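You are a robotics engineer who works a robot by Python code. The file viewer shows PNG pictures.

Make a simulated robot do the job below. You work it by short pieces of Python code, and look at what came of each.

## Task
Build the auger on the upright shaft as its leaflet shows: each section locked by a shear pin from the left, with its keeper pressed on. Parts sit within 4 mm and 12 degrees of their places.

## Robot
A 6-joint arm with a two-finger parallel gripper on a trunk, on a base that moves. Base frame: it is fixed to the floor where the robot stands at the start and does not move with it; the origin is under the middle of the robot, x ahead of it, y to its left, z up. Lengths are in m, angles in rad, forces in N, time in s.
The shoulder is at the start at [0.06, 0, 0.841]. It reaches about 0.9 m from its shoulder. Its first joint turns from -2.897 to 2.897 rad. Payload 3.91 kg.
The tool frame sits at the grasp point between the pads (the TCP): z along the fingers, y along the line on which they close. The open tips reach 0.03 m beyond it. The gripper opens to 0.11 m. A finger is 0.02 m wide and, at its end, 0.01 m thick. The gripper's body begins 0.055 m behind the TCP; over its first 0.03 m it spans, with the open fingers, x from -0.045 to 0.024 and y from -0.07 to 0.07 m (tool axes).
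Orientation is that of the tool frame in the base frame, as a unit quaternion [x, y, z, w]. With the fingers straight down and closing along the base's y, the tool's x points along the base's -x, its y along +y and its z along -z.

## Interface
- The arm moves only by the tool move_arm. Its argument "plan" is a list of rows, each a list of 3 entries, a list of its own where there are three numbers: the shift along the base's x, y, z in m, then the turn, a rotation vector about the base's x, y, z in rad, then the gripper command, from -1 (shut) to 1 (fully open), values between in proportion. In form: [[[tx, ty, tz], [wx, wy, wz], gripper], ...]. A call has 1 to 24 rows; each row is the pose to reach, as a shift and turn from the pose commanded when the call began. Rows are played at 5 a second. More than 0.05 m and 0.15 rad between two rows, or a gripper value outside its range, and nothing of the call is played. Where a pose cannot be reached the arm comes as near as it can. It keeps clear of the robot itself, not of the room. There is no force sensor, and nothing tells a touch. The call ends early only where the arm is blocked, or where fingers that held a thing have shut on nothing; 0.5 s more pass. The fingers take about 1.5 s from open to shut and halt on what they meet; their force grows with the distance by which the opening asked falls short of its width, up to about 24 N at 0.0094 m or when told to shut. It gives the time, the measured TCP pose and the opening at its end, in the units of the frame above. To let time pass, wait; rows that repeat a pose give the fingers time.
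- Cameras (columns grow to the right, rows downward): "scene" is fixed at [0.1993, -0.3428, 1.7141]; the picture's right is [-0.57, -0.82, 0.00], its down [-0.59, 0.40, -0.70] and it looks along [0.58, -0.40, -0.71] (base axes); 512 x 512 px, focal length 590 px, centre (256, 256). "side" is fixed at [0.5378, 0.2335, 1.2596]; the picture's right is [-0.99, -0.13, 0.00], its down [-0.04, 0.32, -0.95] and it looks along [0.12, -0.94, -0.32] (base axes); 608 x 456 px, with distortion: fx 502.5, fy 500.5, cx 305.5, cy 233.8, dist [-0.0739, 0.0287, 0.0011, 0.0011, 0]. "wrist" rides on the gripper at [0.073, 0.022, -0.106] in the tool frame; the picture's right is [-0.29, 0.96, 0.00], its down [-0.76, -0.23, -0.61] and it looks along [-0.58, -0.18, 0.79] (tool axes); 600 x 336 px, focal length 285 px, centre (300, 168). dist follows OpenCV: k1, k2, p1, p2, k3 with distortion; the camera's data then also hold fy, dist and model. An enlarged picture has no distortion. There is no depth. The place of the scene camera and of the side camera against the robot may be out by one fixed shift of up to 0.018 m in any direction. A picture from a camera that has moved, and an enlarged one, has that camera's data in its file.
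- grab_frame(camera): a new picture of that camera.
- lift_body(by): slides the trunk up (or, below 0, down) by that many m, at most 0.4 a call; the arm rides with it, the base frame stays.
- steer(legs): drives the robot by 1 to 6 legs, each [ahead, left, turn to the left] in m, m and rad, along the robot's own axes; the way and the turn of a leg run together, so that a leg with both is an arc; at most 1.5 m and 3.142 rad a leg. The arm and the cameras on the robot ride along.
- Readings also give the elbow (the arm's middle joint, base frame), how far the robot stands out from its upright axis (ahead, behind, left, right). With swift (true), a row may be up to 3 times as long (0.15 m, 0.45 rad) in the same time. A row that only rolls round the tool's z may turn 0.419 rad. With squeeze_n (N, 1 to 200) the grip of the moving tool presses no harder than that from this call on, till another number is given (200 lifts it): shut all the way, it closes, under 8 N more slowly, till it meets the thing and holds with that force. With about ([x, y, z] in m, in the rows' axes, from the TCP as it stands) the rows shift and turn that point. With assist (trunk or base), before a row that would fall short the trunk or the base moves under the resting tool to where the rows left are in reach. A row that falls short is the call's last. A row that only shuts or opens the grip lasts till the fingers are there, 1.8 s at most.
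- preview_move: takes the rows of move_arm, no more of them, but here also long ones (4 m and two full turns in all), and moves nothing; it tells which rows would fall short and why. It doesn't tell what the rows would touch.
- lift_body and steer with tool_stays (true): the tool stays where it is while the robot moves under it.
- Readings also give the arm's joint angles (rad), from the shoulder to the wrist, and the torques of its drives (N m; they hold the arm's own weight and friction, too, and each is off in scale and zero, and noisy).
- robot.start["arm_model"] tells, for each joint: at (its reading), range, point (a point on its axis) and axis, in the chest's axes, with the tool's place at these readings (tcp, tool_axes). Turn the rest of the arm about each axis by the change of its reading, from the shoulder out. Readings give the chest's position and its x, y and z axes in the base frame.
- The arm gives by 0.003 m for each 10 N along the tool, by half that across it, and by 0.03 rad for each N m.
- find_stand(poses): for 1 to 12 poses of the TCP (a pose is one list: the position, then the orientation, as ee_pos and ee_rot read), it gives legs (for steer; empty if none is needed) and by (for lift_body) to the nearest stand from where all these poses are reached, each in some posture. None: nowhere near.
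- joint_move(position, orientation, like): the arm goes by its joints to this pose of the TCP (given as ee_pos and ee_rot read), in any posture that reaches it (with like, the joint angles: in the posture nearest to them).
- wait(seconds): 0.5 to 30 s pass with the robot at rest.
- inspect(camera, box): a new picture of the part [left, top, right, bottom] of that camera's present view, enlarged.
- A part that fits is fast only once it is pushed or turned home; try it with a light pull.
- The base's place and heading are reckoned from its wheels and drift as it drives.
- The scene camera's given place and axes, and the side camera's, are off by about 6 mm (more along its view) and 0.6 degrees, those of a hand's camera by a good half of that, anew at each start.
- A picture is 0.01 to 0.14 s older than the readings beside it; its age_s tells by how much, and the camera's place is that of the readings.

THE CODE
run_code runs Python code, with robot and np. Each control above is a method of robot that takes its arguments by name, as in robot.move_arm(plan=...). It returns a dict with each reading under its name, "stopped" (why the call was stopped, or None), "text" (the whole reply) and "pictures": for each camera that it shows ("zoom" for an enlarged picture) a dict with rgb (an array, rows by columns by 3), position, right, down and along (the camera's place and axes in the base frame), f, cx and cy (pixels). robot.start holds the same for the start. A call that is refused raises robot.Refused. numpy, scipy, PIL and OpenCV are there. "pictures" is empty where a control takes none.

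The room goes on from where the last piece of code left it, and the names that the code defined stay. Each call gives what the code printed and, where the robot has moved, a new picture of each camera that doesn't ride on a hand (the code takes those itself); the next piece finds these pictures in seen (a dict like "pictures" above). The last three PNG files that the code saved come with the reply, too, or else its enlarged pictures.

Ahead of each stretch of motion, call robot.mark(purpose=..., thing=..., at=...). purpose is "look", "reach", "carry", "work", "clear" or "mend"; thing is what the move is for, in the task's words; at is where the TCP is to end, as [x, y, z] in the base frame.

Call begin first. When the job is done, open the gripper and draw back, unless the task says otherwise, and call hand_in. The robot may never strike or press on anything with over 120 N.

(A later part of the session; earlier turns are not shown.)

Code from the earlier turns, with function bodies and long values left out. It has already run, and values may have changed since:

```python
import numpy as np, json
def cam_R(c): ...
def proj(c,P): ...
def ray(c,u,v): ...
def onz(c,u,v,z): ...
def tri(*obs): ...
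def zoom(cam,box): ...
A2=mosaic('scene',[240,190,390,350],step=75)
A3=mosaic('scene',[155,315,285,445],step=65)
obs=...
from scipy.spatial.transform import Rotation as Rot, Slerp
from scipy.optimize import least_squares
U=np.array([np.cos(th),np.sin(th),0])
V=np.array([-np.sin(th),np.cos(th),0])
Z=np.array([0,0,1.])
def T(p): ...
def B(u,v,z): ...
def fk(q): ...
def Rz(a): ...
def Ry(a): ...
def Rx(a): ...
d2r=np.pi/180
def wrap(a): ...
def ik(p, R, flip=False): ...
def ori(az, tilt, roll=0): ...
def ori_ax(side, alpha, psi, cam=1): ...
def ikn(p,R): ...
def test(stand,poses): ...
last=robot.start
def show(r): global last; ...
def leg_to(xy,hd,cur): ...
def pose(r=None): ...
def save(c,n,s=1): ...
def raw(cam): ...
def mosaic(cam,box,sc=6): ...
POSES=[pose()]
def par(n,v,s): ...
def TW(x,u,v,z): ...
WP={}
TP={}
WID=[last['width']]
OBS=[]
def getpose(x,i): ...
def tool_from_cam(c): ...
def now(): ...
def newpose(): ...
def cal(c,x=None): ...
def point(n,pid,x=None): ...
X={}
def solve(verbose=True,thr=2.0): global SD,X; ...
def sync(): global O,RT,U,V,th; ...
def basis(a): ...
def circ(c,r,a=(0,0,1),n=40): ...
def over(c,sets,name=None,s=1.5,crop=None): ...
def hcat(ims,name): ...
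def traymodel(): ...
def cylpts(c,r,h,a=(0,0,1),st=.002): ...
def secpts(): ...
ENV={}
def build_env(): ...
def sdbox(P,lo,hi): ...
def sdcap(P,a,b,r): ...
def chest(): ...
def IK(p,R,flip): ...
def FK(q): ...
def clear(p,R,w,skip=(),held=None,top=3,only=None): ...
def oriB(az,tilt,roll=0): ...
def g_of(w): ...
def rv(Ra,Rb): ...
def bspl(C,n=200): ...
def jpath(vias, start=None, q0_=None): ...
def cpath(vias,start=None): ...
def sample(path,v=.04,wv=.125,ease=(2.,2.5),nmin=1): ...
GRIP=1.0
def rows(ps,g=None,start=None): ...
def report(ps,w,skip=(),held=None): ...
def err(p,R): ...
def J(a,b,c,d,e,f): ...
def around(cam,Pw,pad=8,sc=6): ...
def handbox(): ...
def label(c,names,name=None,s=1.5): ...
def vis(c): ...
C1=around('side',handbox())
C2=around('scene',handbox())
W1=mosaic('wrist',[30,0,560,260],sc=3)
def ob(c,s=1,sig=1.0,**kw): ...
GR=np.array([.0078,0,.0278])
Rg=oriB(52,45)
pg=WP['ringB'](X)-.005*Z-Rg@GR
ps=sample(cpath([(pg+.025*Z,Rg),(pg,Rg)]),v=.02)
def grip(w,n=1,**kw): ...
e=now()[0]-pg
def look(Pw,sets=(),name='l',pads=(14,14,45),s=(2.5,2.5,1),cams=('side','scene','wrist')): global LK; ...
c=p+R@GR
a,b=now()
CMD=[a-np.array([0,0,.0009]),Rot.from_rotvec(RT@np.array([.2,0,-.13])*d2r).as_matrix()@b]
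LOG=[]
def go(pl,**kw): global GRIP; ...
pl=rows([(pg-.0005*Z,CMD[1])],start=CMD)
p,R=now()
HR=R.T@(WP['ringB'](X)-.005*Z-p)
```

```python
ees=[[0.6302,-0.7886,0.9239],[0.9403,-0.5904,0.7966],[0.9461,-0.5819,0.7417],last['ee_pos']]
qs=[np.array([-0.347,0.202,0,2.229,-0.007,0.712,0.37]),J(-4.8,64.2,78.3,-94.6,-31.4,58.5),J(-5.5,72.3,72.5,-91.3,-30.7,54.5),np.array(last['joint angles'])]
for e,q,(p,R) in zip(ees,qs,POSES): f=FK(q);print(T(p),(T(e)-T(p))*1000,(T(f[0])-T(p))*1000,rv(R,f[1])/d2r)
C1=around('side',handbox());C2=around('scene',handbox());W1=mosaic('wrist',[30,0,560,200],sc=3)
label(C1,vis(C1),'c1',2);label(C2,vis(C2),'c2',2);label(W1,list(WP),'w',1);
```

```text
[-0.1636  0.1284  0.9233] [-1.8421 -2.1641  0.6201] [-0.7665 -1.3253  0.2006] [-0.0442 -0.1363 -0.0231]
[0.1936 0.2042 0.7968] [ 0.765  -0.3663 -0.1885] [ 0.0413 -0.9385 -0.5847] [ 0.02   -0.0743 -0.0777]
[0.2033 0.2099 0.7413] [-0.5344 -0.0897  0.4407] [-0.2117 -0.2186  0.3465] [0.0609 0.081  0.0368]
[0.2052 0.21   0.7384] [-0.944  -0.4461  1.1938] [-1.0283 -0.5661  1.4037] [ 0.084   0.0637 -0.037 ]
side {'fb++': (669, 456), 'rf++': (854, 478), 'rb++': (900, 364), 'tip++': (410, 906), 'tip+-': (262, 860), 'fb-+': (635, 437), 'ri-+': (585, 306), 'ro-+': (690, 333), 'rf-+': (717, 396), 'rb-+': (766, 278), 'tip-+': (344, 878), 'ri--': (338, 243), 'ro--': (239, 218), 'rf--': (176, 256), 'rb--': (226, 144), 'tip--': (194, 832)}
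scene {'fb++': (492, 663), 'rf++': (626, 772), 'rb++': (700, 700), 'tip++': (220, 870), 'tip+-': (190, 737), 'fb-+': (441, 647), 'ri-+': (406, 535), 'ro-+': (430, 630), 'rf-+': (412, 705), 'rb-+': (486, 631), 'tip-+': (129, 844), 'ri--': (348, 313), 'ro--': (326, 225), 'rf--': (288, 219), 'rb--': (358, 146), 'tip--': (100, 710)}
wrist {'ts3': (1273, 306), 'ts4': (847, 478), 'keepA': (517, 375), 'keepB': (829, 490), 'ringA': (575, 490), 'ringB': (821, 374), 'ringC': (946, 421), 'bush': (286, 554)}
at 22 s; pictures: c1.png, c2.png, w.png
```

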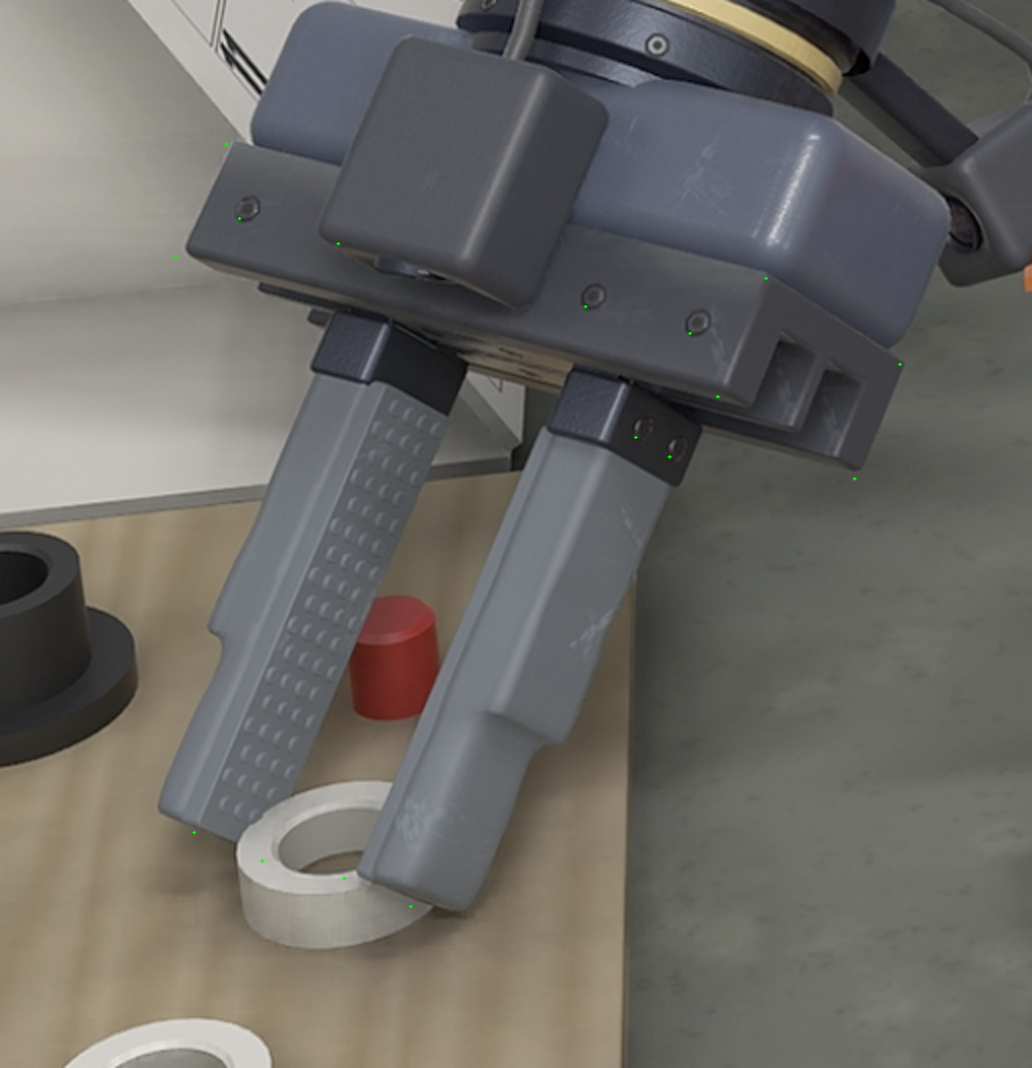

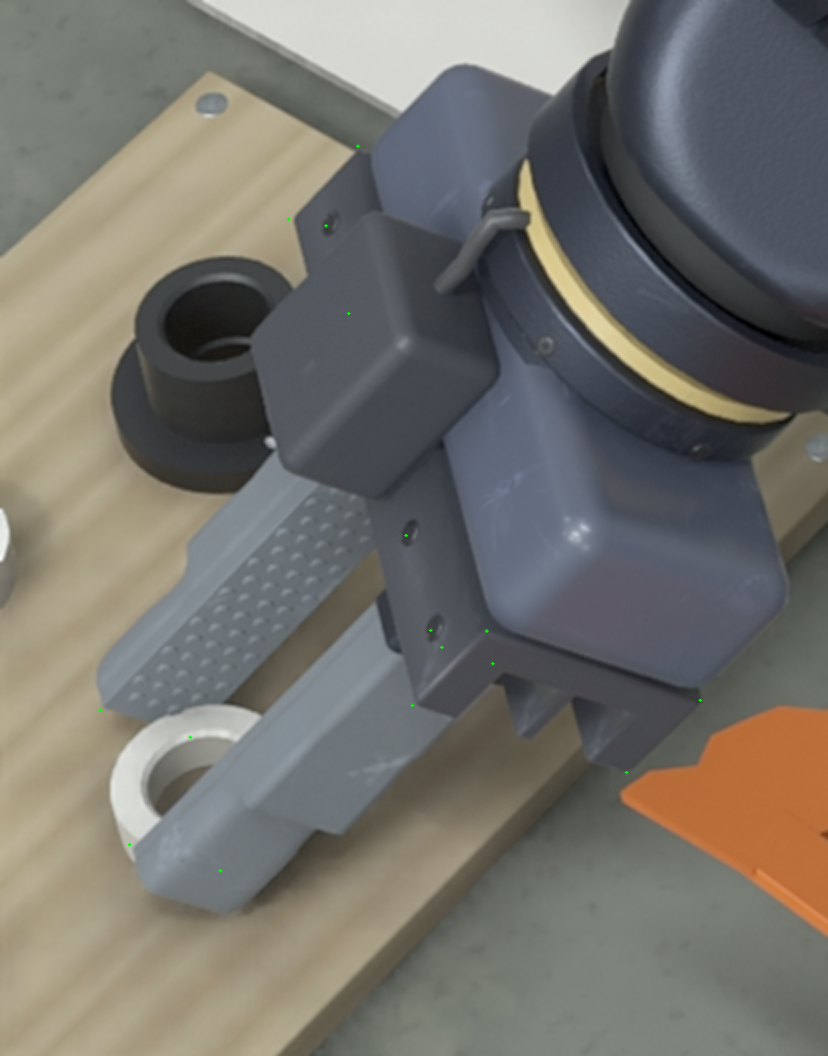

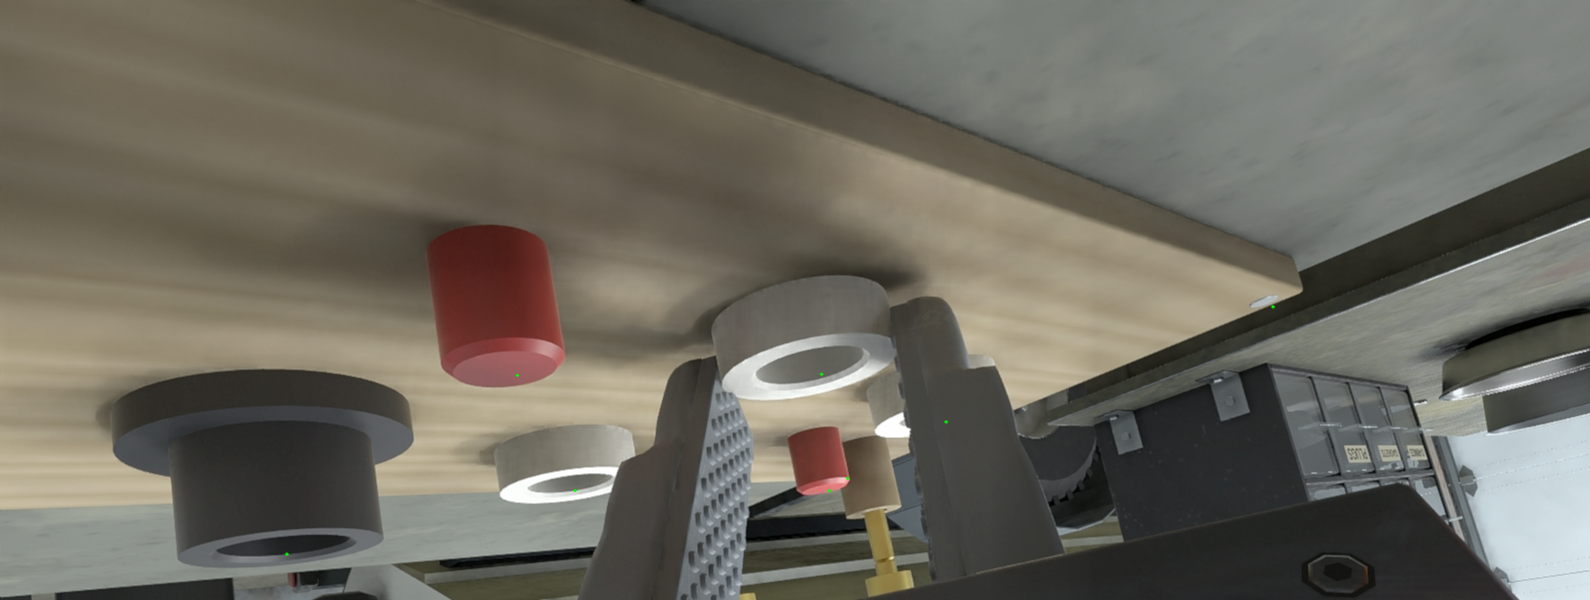

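```python
CH=[np.array([.3917,-.9635,1.0404]),Rz(np.arctan2(last['chest axes'][0][1],last['chest axes'][0][0]))];print(last['chest axes'],last['trunk travel left (down, up)'])
def chest():
    c=CH[0].copy()
    if abs(last['chest position'][2]-c[2])>.0025: c[2]=last['chest position'][2]
    return c,CH[1]
def blend(e,q,pc,Rc):
    f=FK(q);return .55*f[0]+.3*np.array(e)+.15*pc,Rot.from_rotvec(.5*rv(Rc,f[1])).as_matrix()@Rc
for i,(e,q) in enumerate(zip(ees,qs)): POSES[i]=blend(e,q,*POSES[i]);par(f'pose{i}',np.zeros(6),[.0004]*3+[.001]*3)
def now(): return blend(last['ee_pos'],np.array(last['joint angles']),*tool_from_cam(raw('wrist')))
def newpose(): POSES.append(now());WID.append(last['width']);return POSES[-1]
def ob(c,s=1,sig=1.0,**kw):
    par(f"pose{c['pid']}",np.zeros(6),[.0004]*3+[.001]*3)
    for n,(u,v) in kw.items(): OBS.append((c,n,(u+.5)/s-.5,(v+.5)/s-.5,sig))
ob(C1,2,**{'fb++':(677,447),'fb-+':(643,428),'ri-+':(593,296),'ro-+':(697,322),'ro--':(246,208)})
ob(C2,2,**{'ri-+':(409,533),'ro-+':(434,628),'ro--':(330,224)})
ob(W1,1,1.2,ts3=(1265,301),keepA=(503,368),keepB=(822,487),ringA=(564,484),bush=(279,545))
solve(['O','th','zt','zh','zs','wrist_t','wrist_r','pose0','pose1','pose3']);sync();build_env()
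p,R=getpose(X,3);print('cmd offset',(p-CMD[0])*1000);HR=R.T@(WP['ringB'](X)-.005*Z-p);print(HR);HR[1]=0;HA=R.T@Z
def upright(R,a):
    v=R@a;return Rot.from_rotvec(np.cross(v,Z)).as_matrix()@R
HELD=cylpts(HR-.005*HA,.016,.01,HA);ENV.pop('ringB')
Rs=upright(oriB(28,45),HA);top=B(0,0,X['zt'][0]+.005+.012)-Rs@HR
ps=sample(cpath([(p+.09*Z,R),(B(.15,.17,1.0),oriB(45,45)),(top+.06*Z+.02*V+.02*U,oriB(32,45)),(top+.03*Z,Rs),(top,Rs)],CMD));report(ps,.03,held=HELD)
pl=rows(ps,start=CMD);print(robot.preview_move(plan=pl)['text'])
```

```text
[[0.9362, 0.3515, -0.0012], [-0.3515, 0.9362, -0.0006], [0.0009, 0.001, 1.0]] [-0.481, 0.109]
rms 0.586356206001934
wrist_r [-0.0018 -0.0002 -0.0049] +- [0.001  0.0011 0.0011]
wrist_t [ 0.0018 -0.0016 -0.0041] +- [0.0002 0.0002 0.0004]
O [ 0.8296 -0.8508] +- [0.0004 0.0004]
th [0.3568] +- [0.0012]
zs [0.7092] +- [0.0004]
zt [1.0073] +- [0.0005]
zh [0.8052 0.9151] +- [0.0005 0.0005]
pose0 [ 0.0004  0.0001  0.0001 -0.0006 -0.0004 -0.0005] +- [0.0004 0.0004 0.0003 0.0008 0.0008 0.0009]
pose1 [-0.0001 -0.0002 -0.0002  0.0001 -0.0001  0.0001] +- [0.0003 0.0003 0.0003 0.0009 0.0008 0.0009]
pose3 [-0.0003  0.0001  0.0001  0.0003  0.0003  0.0002] +- [0.0003 0.0003 0.0003 0.0009 0.0009 0.0009]
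cmd offset [ 1.0461 -0.3016  1.1626]
[0.0087 0.0002 0.0283]
[0.204 0.212 0.754] [ -6  71   0  73 -92 -31  56] [(20.1, 'secN', 'body'), (29.8, 'keepA', 'finger')]
[0.201 0.21  0.788] [ -5  66   0  76 -96 -31  60] [(27.4, 'secN', 'body'), (44.4, 'shaft', 'fore')]
[0.196 0.205 0.826] [  -5   60    0   79 -100  -31   65] [(48.2, 'secN', 'body'), (50.3, 'shaft', 'fore')]
[0.188 0.198 0.862] [  -5   55    0   82 -103  -31   70] [(56.0, 'shaft', 'fore'), (75.5, 'secN', 'finger')]
[0.177 0.189 0.897] [  -4   49    0   86 -107  -31   74] [(58.4, 'shaft', 'wrist'), (89.8, 'secN', 'tip')]
[0.164 0.177 0.931] [  -3   43    0   89 -110  -32   79] [(58.7, 'shaft', 'wrist'), (109.3, 'secN', 'tip')]
[0.148 0.162 0.962] [  -1   38    0   92 -114  -32   83] [(52.0, 'shaft', 'cam'), (134.7, 'secN', 'tip')]
[0.13  0.145 0.991] [   0   32    0   96 -117  -33   87] [(34.1, 'shaft', 'cam'), (162.6, 'secN', 'tip')]
[0.111 0.125 1.017] [   3   26    0   99 -120  -35   91] [(30.9, 'shaft', 'cam'), (190.6, 'leaflet', 'tip')]
[0.09  0.103 1.04 ] [   6   21    0  102 -123  -37   94] [(45.8, 'shaft', 'cam'), (215.1, 'leaflet', 'tip')]
[0.068 0.079 1.059] [   9   16    0  104 -126  -39   96] [(69.6, 'shaft', 'cam'), (242.5, 'leaflet', 'tip')]
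[0.045 0.054 1.076] [  14   11    0  106 -128  -42   97] [(69.1, 'shaft', 'held'), (268.8, 'secN', 'tip')]
[0.02  0.028 1.087] [  19    7    0  109 -129  -45   98] [(52.9, 'shaft', 'held'), (260.2, 'wall', 'wrist')]
[-0.005  0.001  1.081] [  24    4    0  113 -128  -46   95] [(42.8, 'shaft', 'held'), (241.1, 'wall', 'wrist')]
[-0.012 -0.006  1.06 ] [  26    6    0  116 -125  -43   89] [(21.9, 'shaft', 'held'), (236.8, 'wall', 'wrist')]
[-0.012 -0.006  1.051] [  26    7    0  116 -123  -42   87] [(13.6, 'shaft', 'held'), (236.6, 'wall', 'wrist')]
every row is in reach
at 22 s; pictures: scene, side
```

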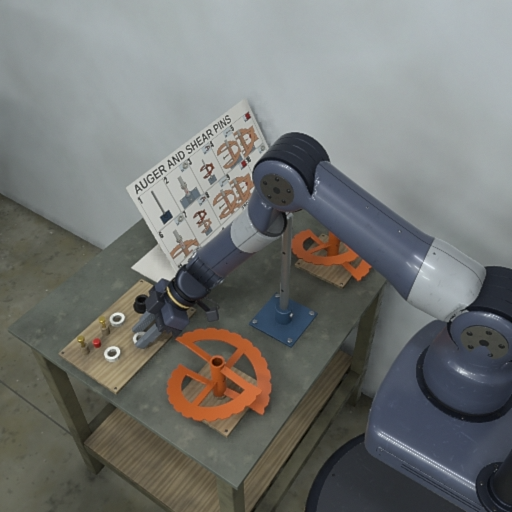

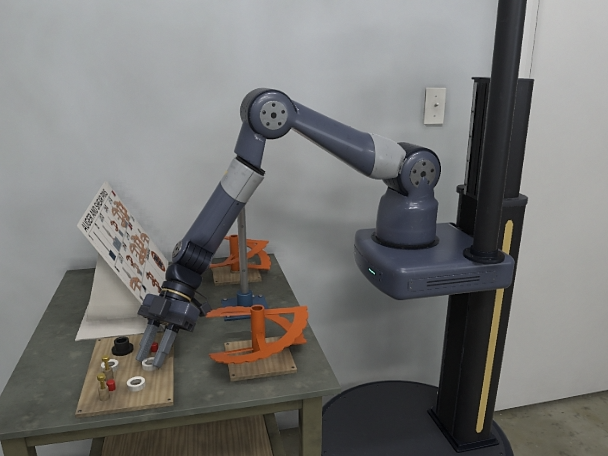

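```python
robot.mark(purpose='carry',thing='first spacer ring',at=(B(0,0,X['zh'][0]-.055)-Rs@HR).tolist())
go(pl);p,R=newpose();c=p+R@HR;a=R@HA
look([c,B(0,0,X['zt'][0])],[circ(c+.005*a,.016,a),circ(c-.005*a,.016,a),circ(B(0,0,X['zt'][0]-.0035),.0095)])
C1=around('side',handbox());C2=around('scene',handbox())
def vis(c):
    p,R=POSES[c['pid']];d=R.T@(cal(c)['position']-p);sx='+' if d[0]>0 else '-';sy='+' if d[1]>0 else '-'
    return [k for k in TP if (k[:2]=='fb' and k[3]==sy) or (k[:2] in('ri','ro') and k[2]==sx)]
label(C1,vis(C1),'c1',2);label(C2,vis(C2),'c2',2);
```

```text
t 26.3 stopped None pos [0.8198, -0.8612, 1.0529] rot [-0.38, 0.845, 0.153, 0.345] w 0.0293 
 q [  25.6    6.6    0.   116.  -123.9  -42.6   88.3] tq [-0.41, -5.9, -0.71, -8.06, 0.57, -0.06, 0.2] chest [0.3906, -0.9633, 1.0409] base [0.3892, -0.9611, 0.359]
 off cmd [ 0.34  1.25  2.14 -0.03  0.25  0.05] reading-cam [-1.  -1.2  0.2]
widths [439, 424, 598]
side {'fb++': (574, 394), 'fb-+': (540, 357), 'ri-+': (509, 226), 'ro-+': (578, 239), 'ri--': (349, 197), 'ro--': (286, 185)}
scene {'fb++': (575, 733), 'fb-+': (522, 687), 'ri-+': (521, 528), 'ro-+': (514, 622), 'ri--': (537, 310), 'ro--': (543, 224)}
at 26 s; pictures: scene, side, l.png, c1.png, c2.png
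```

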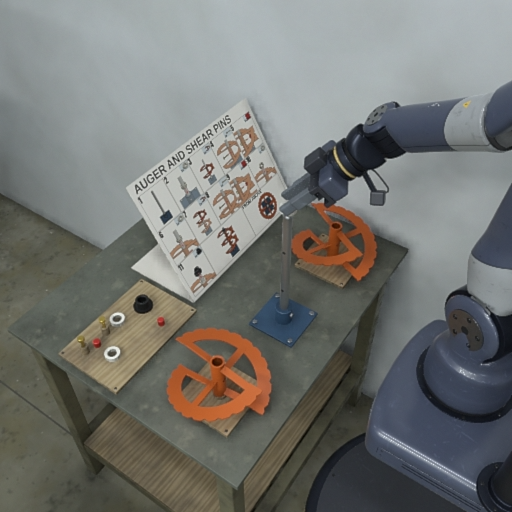

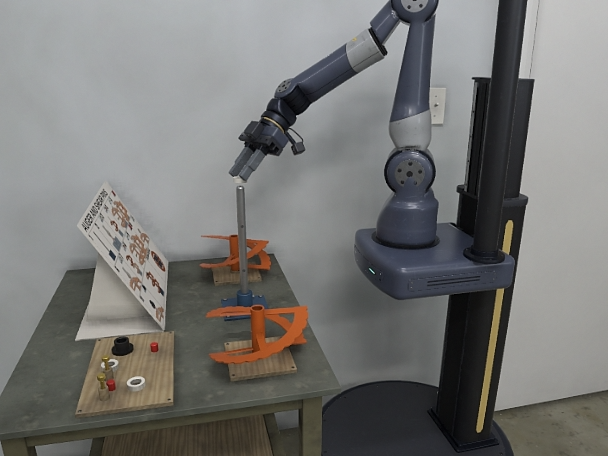

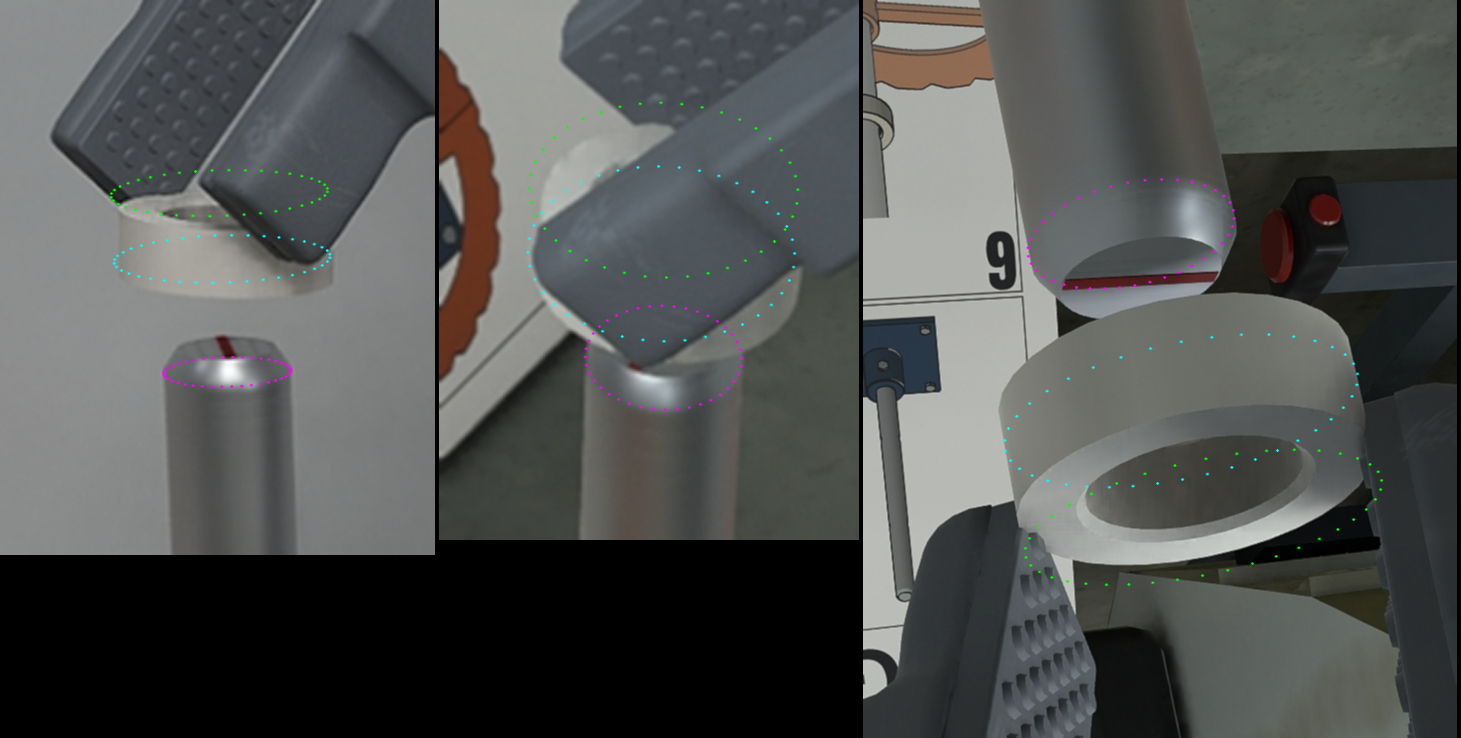

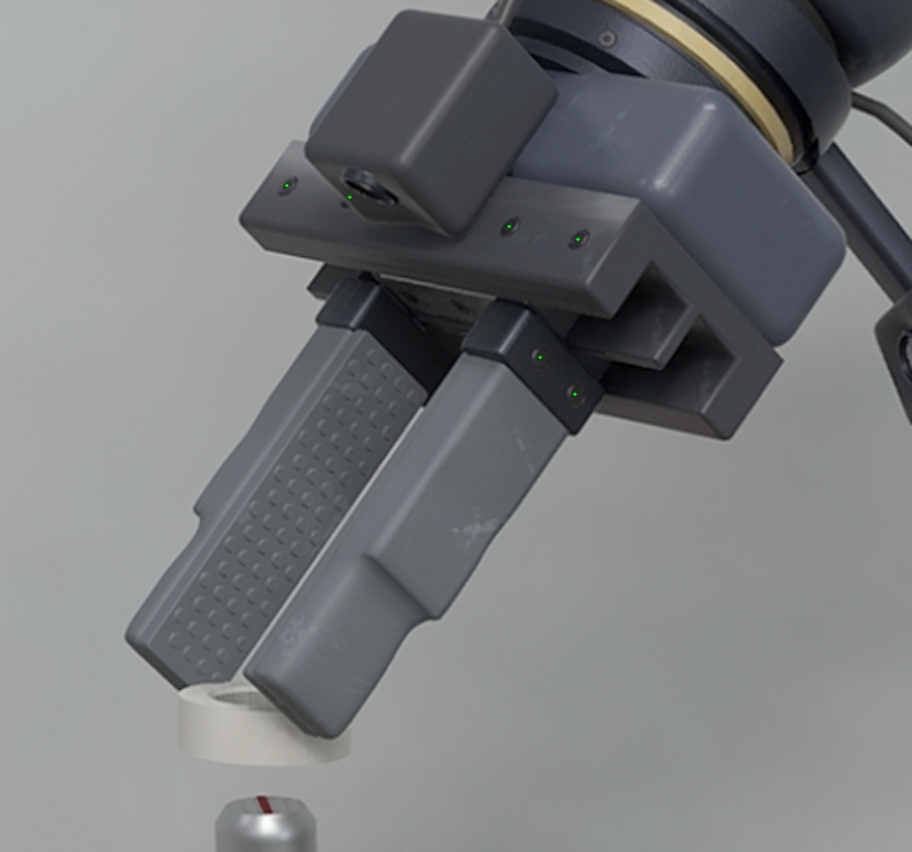

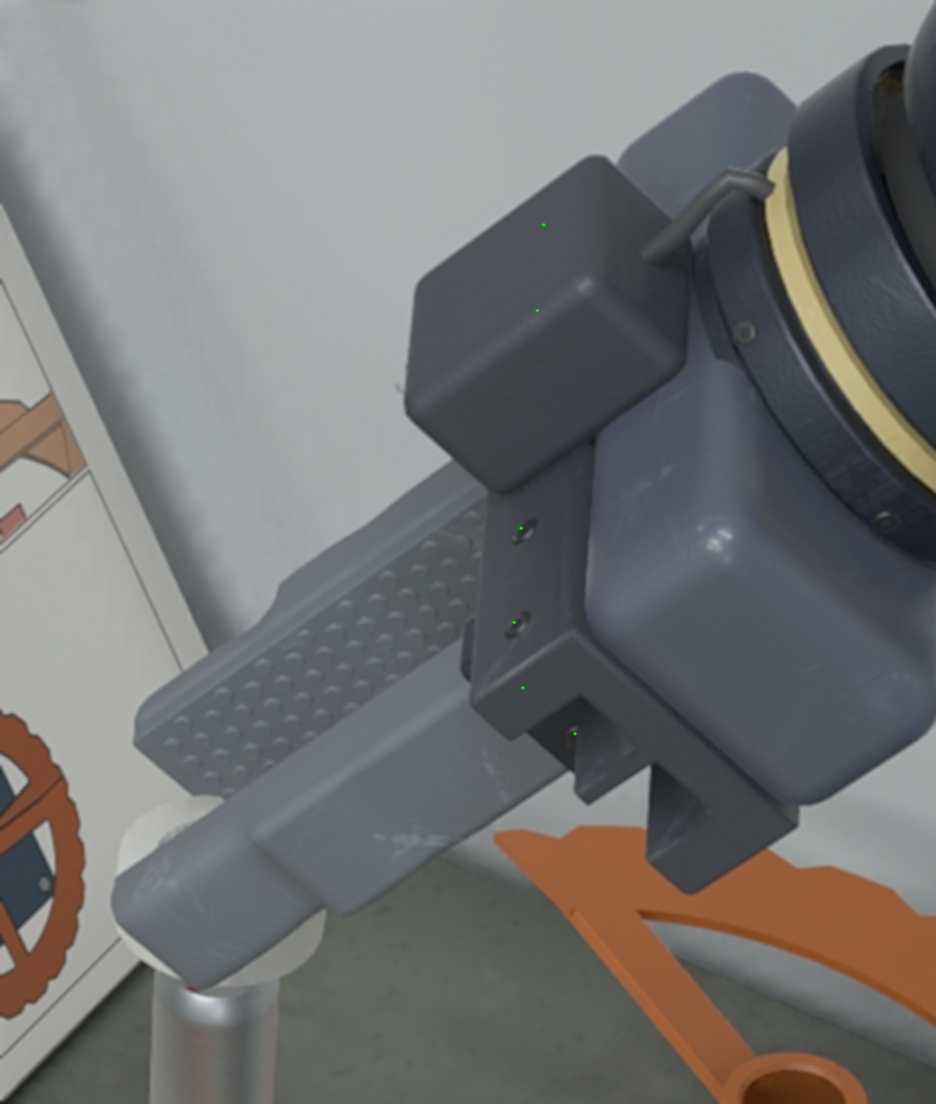

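```python
ob(C1,2,**{'fb++':(574,394),'fb-+':(540,357),'ri-+':(509,227),'ro-+':(578,239),'ro--':(286,186)})
ob(C2,2,**{'ri-+':(524,531),'ro-+':(517,625)})
def look(Pw,sets=(),name='l',pads=(14,14,45),s=(2.5,2.5,1),cams=('side','scene','wrist')):
    global LK,LO
    LK={};ims=[];LO=[];x=0
    for cam,pad,ss in zip(('side','scene','wrist'),pads,s):
        if cam not in cams: continue
        LK[cam]=around(cam,Pw,pad);ims.append(over(LK[cam],sets,None,ss));LO.append((cam,x,ss));x+=ims[-1].shape[1]+4
    hcat(ims,name)
def relook(sets,name='l'): hcat([over(LK[c],sets,None,s) for c,x,s in LO],name)
LO=[('side',0,2.5),('scene',439,2.5),('wrist',863,1)]
def pix(u,v):
    cam,x,s=[l for l in LO if l[1]<=u][-1];return LK[cam],(u-x+.5)/s-.5,(v+.5)/s-.5
def fitcyl(c0,a0,marks,sp=.004,sa=.15):
    # marks: list of ((r,h or None),[(u,v),..]) in the last composite picture
    e,f=basis(a0);M=[]
    for (r,h),uvs in marks:
        for uv in uvs: c,u,v=pix(*uv);M.append((cal(c),u,v,r,h))
    def un(y): a=a0+y[3]*e+y[4]*f;return c0+y[:3],a/np.linalg.norm(a)
    def res(y):
        c,a=un(y);o=[]
        for cc,u,v,r,h in M:
            if h is None:
                oo,d=ray(cc,u,v);n=np.cross(d,a);n/=np.linalg.norm(n);o.append((abs((c-oo)@n)-r)*cc['f']/np.linalg.norm(c-oo))
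            else:
                P=proj(cc,circ(c+h*a,r,a,120));i=np.argmin(((P-[u,v])**2).sum(1));t=P[(i+1)%120]-P[i-1];t/=np.linalg.norm(t);d=np.array([u,v])-P[i];o.append(t[0]*d[1]-t[1]*d[0])
        return np.r_[o,y[:3]/sp,y[3:]/sa]
    so=least_squares(res,np.zeros(5),x_scale=[.001]*3+[.03]*2,loss='soft_l1',f_scale=1.5);c,a=un(so.x)
    print('res',np.round(so.fun[:-5],1),'sd',np.round(np.sqrt(np.diag(np.linalg.inv(so.jac.T@so.jac)))*[1e3,1e3,1e3,57,57],2));return c,a
cc,u,v=pix(1141,279);ob(cc,1,2,shaft=(u,v))
solve(['O','th','zt','zh','wrist_t','pose4']);sync()
p,R=getpose(X,4)
c,a=fitcyl(p+R@HR-.002*Z,R@HA,[((.016,None),[(119,225),(119,270),(333,272),(1008,470),(1358,380)]),((.016,-.005),[(200,296),(260,297),(150,292),(1050,352),(1150,308),(1240,294),(1320,310),(780,336),(750,355)]),((.016,.005),[(150,197),(175,194),(1100,563),(1200,548),(1300,505),(1270,405),(1150,425),(1060,470),(570,148),(640,123)])])
print(T(c),RT.T@a,R.T@(c-p));relook([circ(c+.005*a,.016,a),circ(c-.005*a,.016,a),circ(B(0,0,X['zt'][0]-.0035),.0095)])
```

```text
rms 0.581606339861767
  out scene 0 tip+- [-2.0547  1.19  ]
wrist_t [ 0.0019 -0.0015 -0.0042] +- [0.0002 0.0001 0.0004]
O [ 0.8296 -0.8508] +- [0.0003 0.0003]
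th [0.3567] +- [0.0012]
zt [1.0076] +- [0.0004]
zh [0.8053 0.9152] +- [0.0005 0.0005]
pose4 [-0.     -0.0002 -0.0002 -0.      0.0002  0.0001] +- [0.0003 0.0003 0.0003 0.001  0.0009 0.001 ]
res [-0.5 -0.3 -0.5 -1.3 -0.1 -2.2 -1.8 -0.9 -3.3 -1.6 -0.9 -3.3  3.2  3.1 -1.7 -2.1  2.6 -1.1 -8.7  1.3  3.9  0.5  0.4 -0.6] sd [0.16 0.16 0.1  0.35 0.31]
[-0.0007  0.0007  1.0235] [-0.03    0.0226  0.9993] [0.0112 0.     0.0296]
at 26 s; pictures: l.png
```

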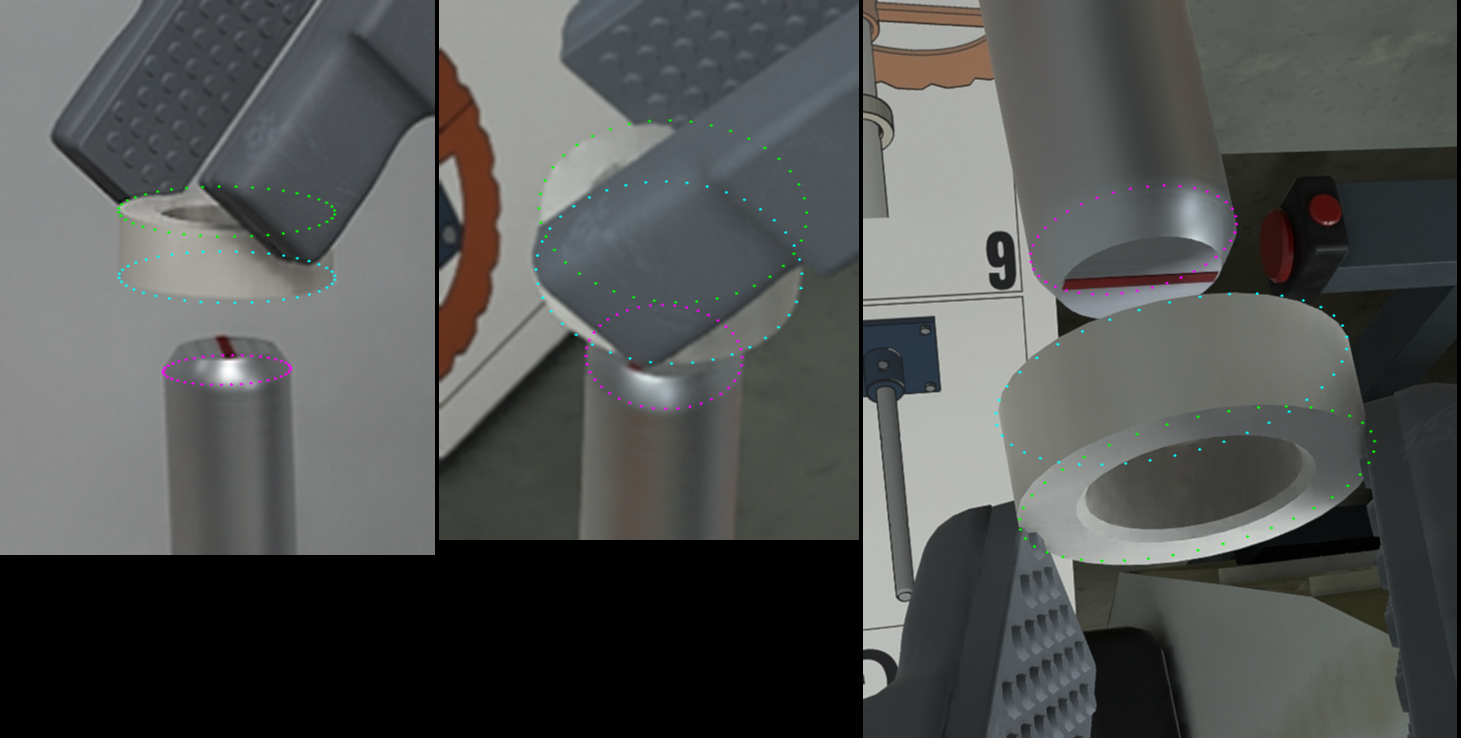

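```python
HR=R.T@(c-p);HA=R.T@a
d=B(0,0,0)-c;d[2]=0;dz=(X['zh'][0]-.055+.001)-c[2]
def descent(dz,slow=(.004,.009,.014,.02,.03),v=.032):
    zs=list(slow);rest=-dz-zs[-1];n=1
    while True:
        i=np.arange(n);sp=np.minimum(1,np.minimum((i+1.)/2,(n-i-.5)/3))
        if sp.sum()*v>=rest: break
        n+=1
    return [-z for z in zs+list(zs[-1]+np.cumsum(sp)/sp.sum()*rest)]
pl=[[(d+z*Z).tolist(),[0,0,0],-1] for z in descent(dz)]
print(clear(p+d+dz*Z,R,.03),robot.preview_move(plan=pl)['text'])
go(pl);p,R=newpose();c=p+R@HR;a=R@HA;print(T(c))
look([c],[circ(c+.005*a,.016,a),circ(c-.005*a,.016,a),circ(B(0,0,X['zh'][0]-.06),.0185)],pads=(16,16,55))
```

```text
[(5.5, 'shaft', 'tip'), (6.7, 'boss', 'tip'), (40.9, 'secF', 'body')] every row is in reach
t 29.6 stopped None pos [0.8206, -0.8601, 0.778] rot [-0.38, 0.845, 0.155, 0.344] w 0.0296 
 q [ 25.6  57.1   0.  119.2 -56.6 -42.3   4.3] tq [0.25, -14.56, -0.73, -1.11, 0.46, -0.98, 0.19] chest [0.3911, -0.9633, 1.0409] base [0.3892, -0.9612, 0.359]
 off cmd [1.52 1.46 0.62 0.02 0.33 0.04] reading-cam [-1.7  0.  -0.9]
[0.0012 0.0004 0.7499]
at 30 s; pictures: scene, side, l.png
```

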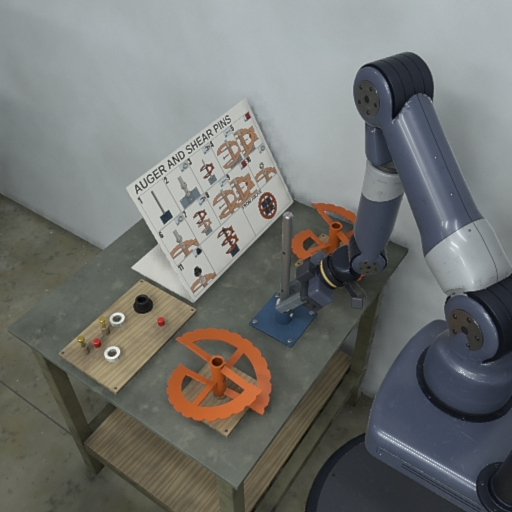

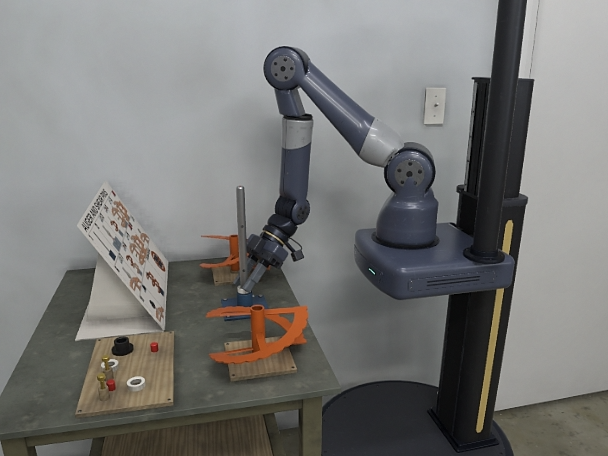

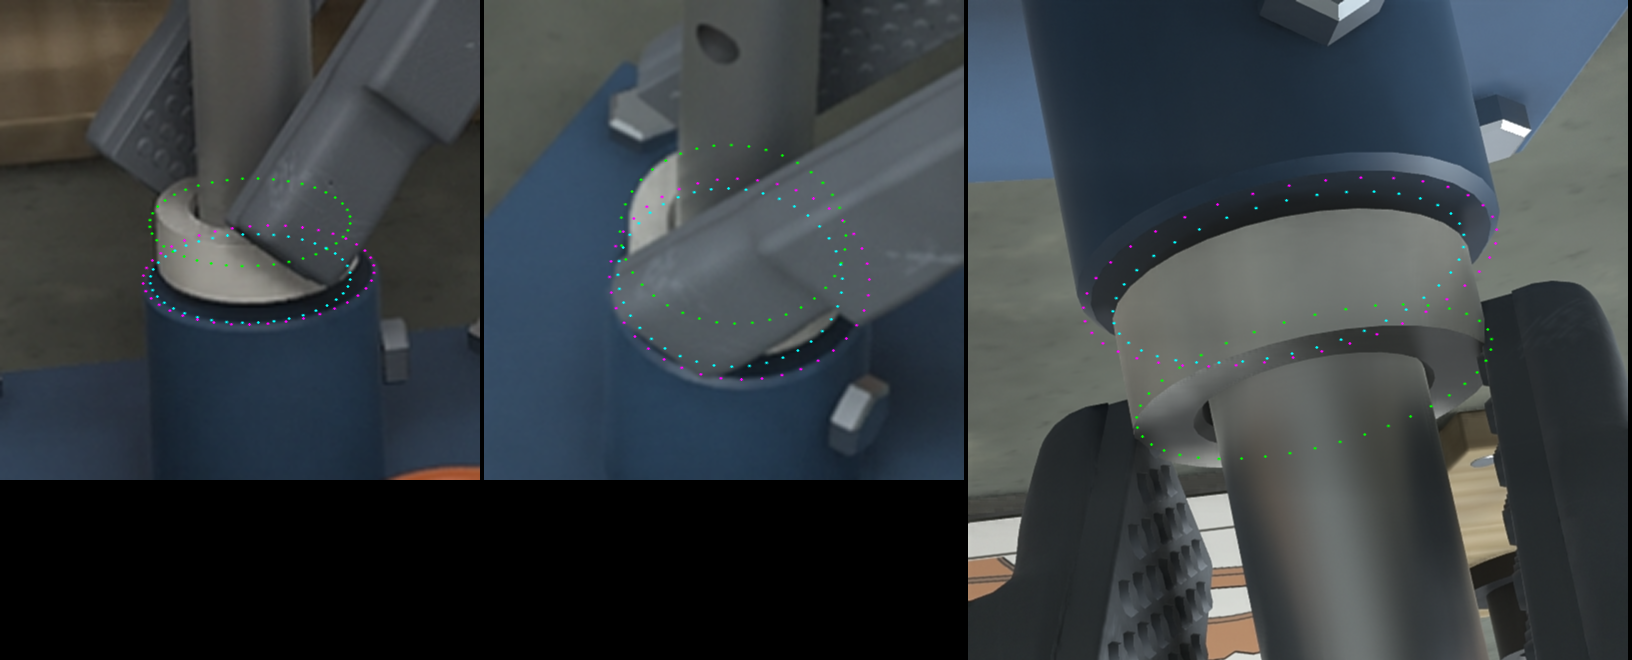

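```python
CMD[0]=CMD[0]+RT@np.array([.001,.0008,.0012]);CMD[1]=Rot.from_rotvec(RT@np.array([-.1,.24,.08])*d2r).as_matrix()@CMD[1]
tp={k:T(tri(*[(cal(c),u,v) for c,u,v in o])[0]) for k,o in obs.items() if 'tip' in k};print(tp)
ang=lambda d:np.arctan2(d[1],d[0])/d2r
print(ang(tp['Ftip1']-tp['Ftip2']),ang(tp['Ntip1']-tp['Ntip2']),ang(tp['Ntip3']-tp['Ntip4']))
def oncyl(c,u,v,c0,r,a=Z):
    o,d=ray(cal(c),u,v);oo=o-c0;oo=oo-a*(oo@a);dd=d-a*(d@a);A=dd@dd;Bq=oo@dd;t=(-Bq-np.sqrt(Bq*Bq-A*(oo@oo-r*r)))/A;return o+t*d
W00=[o[0] for o in OBS if o[0]['name']=='wrist'][0]
for c,u,v,k in[(A2,585,329,'secF'),(W00,268,581,'secF'),(A3,415,391,'secN'),(W00,1214,356,'secN')]:
    h=oncyl(c,u,v,WP[k](X),.0132);print(k,T(h),ang(T(WP[k](X))-T(h)))
GS=np.array([0,0,.02])
Rg=oriB(-25,45);pg=WP['secF'](X)-.014*Z-Rg@GS
print(clear(pg,Rg,.045,only=['secF'],top=6),np.round(IK(pg,Rg,1)/d2r))
p,R=CMD
ps=sample(cpath([(p-.06*R[:,2]+.01*Z,R),(B(-.10,-.07,.92),oriB(5,45)),(pg+.09*Z-.04*Rg[:,2],Rg),(pg+.03*Z-.005*Rg[:,2],Rg)],CMD));report(ps,.046)
```

```text
{'Ntip1': array([0.0993, 0.2299, 0.8101]), 'Ntip2': array([-0.1001,  0.2303,  0.8103]), 'Ntip3': array([0.0992, 0.2294, 0.726 ]), 'Ntip4': array([-0.0998,  0.2285,  0.7258]), 'Ftip1': array([ 0.09  , -0.2565,  0.81  ]), 'Ftip2': array([-0.0904, -0.172 ,  0.8102]), 'Ftip4': array([-0.0915, -0.1718,  0.727 ])}
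-25.10795936691588 -0.11768043202903089 0.2546767478365617
secF [-0.0121 -0.2088  0.7672] -24.835372179652243
secF [-0.0119 -0.2084  0.7676] -26.449451156973964
secN [-0.0133  0.2297  0.7674] -1.039683174630507
secN [-0.0133  0.2295  0.7669] 0.06624421323420795
[(8.9, 'secF', 'tip'), (9.7, 'secF', 'finger'), (28.2, 'secF', 'body'), (43.1, 'secF', 'cam'), (52.1, 'secF', 'wrist'), (117.3, 'secF', 'fore')] [ 39.  50.   0. 116. -18. -32.   6.]
[-0.019 -0.011  0.792] [ 27  55   0 121 -58 -42   5] [(12.7, 'shaft', 'tip'), (18.4, 'boss', 'tip')]
[-0.037 -0.022  0.819] [ 31  49   0 125 -62 -41   7] [(14.6, 'shaft', 'tip'), (47.7, 'boss', 'tip')]
[-0.055 -0.038  0.849] [ 35  42   0 129 -64 -40  11] [(27.8, 'shaft', 'tip'), (62.7, 'secF', 'tip')]
[-0.067 -0.058  0.875] [ 38  35   0 132 -64 -38  16] [(41.5, 'shaft', 'tip'), (65.7, 'secF', 'tip')]
[-0.071 -0.078  0.893] [ 39  31   0 133 -63 -35  21] [(53.5, 'shaft', 'tip'), (72.0, 'secF', 'tip')]
[-0.071 -0.099  0.907] [ 41  27   0 132 -61 -32  25] [(69.3, 'shaft', 'tip'), (78.9, 'secF', 'tip')]
[-0.066 -0.123  0.916] [ 41  26   0 131 -58 -28  29] [(79.4, 'secF', 'tip'), (90.2, 'shaft', 'tip')]
[-0.056 -0.15   0.92 ] [ 41  26   0 128 -51 -24  29] [(80.6, 'secF', 'tip'), (102.5, 'shaft', 'body')]
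[-0.042 -0.178  0.91 ] [ 40  30   0 124 -39 -22  23] [(68.8, 'secF', 'tip'), (117.5, 'shaft', 'body')]
[-0.026 -0.199  0.882] [ 39  37   0 120 -27 -24  14] [(38.6, 'secF', 'tip'), (88.3, 'pegF', 'tip')]
[-0.019 -0.205  0.86 ] [ 39  42   0 118 -22 -26  11] [(17.6, 'secF', 'tip'), (65.9, 'pegF', 'tip')]
[-0.016 -0.207  0.851] [ 39  44   0 117 -21 -27  10] [(11.1, 'secF', 'tip'), (57.2, 'pegF', 'tip')]
at 30 s; pictures: none, as the robot has not moved
```

```python
p,R=CMD[0].copy(),CMD[1].copy();back=p-.04*R[:,2]+.005*Z
robot.mark(purpose='clear',thing='first spacer ring',at=back.tolist())
g=g_of(.046)
pl=[[[0,0,-.001],[0,0,0],-1],[[0,0,-.001],[0,0,0],g]]+rows(sample(cpath([(back,R)],CMD),v=.03),g,CMD)
go(pl);ENV['ring1']=cylpts(B(0,0,X['zh'][0]-.06),.016,.01)
robot.mark(purpose='reach',thing='first auger section',at=pg.tolist())
ps=sample(cpath([(B(-.085,-.05,.89),oriB(12,45)),(pg+.09*Z-.04*Rg[:,2],Rg),(pg+.04*Z-.005*Rg[:,2],Rg),(pg,Rg)],CMD),ease=(2,4));print(min(clear(*a,.046)[0] for a in ps))
go(rows(ps,start=CMD));p,R=newpose();err(pg,Rg)
c=WP['secF'](X);look([c,c-.05*Z],[circ(c,.0135),circ(c-.05*Z,.0135)])
```

```text
t 31.4 stopped None pos [0.8023, -0.8814, 0.8123] rot [-0.38, 0.843, 0.157, 0.348] w 0.0458 
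 q [ 31.   50.3   0.  123.9 -64.3 -42.    7.5] tq [-0.15, -12.58, -0.72, -0.59, 0.0, -1.08, 0.29] chest [0.391, -0.9634, 1.0409] base [0.3892, -0.9611, 0.359]
 off cmd [ 0.17 -0.8  -0.25  0.39 -0.25 -0.09] reading-cam [-1.2  1.  -0.6]
(9.4, 'secF', 'tip')
t 34.4 stopped None pos [0.8903, -1.0524, 0.8154] rot [0.037, 0.922, -0.014, 0.385] w 0.0458 
 q [ 38.8  50.8   0.  115.6 -18.6 -32.2   6.3] tq [-0.01, -14.24, -0.67, -1.96, -0.06, -1.04, 0.3] chest [0.3911, -0.9636, 1.0409] base [0.3892, -0.9611, 0.359]
 off cmd [-0.31 -0.92 -1.95  0.05 -0.25  0.05] reading-cam [-0.3 -0.8 -0.1]
err mm (u,v,z) [-0.3087 -0.921  -1.9537] deg [ 0.0484 -0.2536  0.0546]
at 34 s; pictures: scene, side, l.png
```

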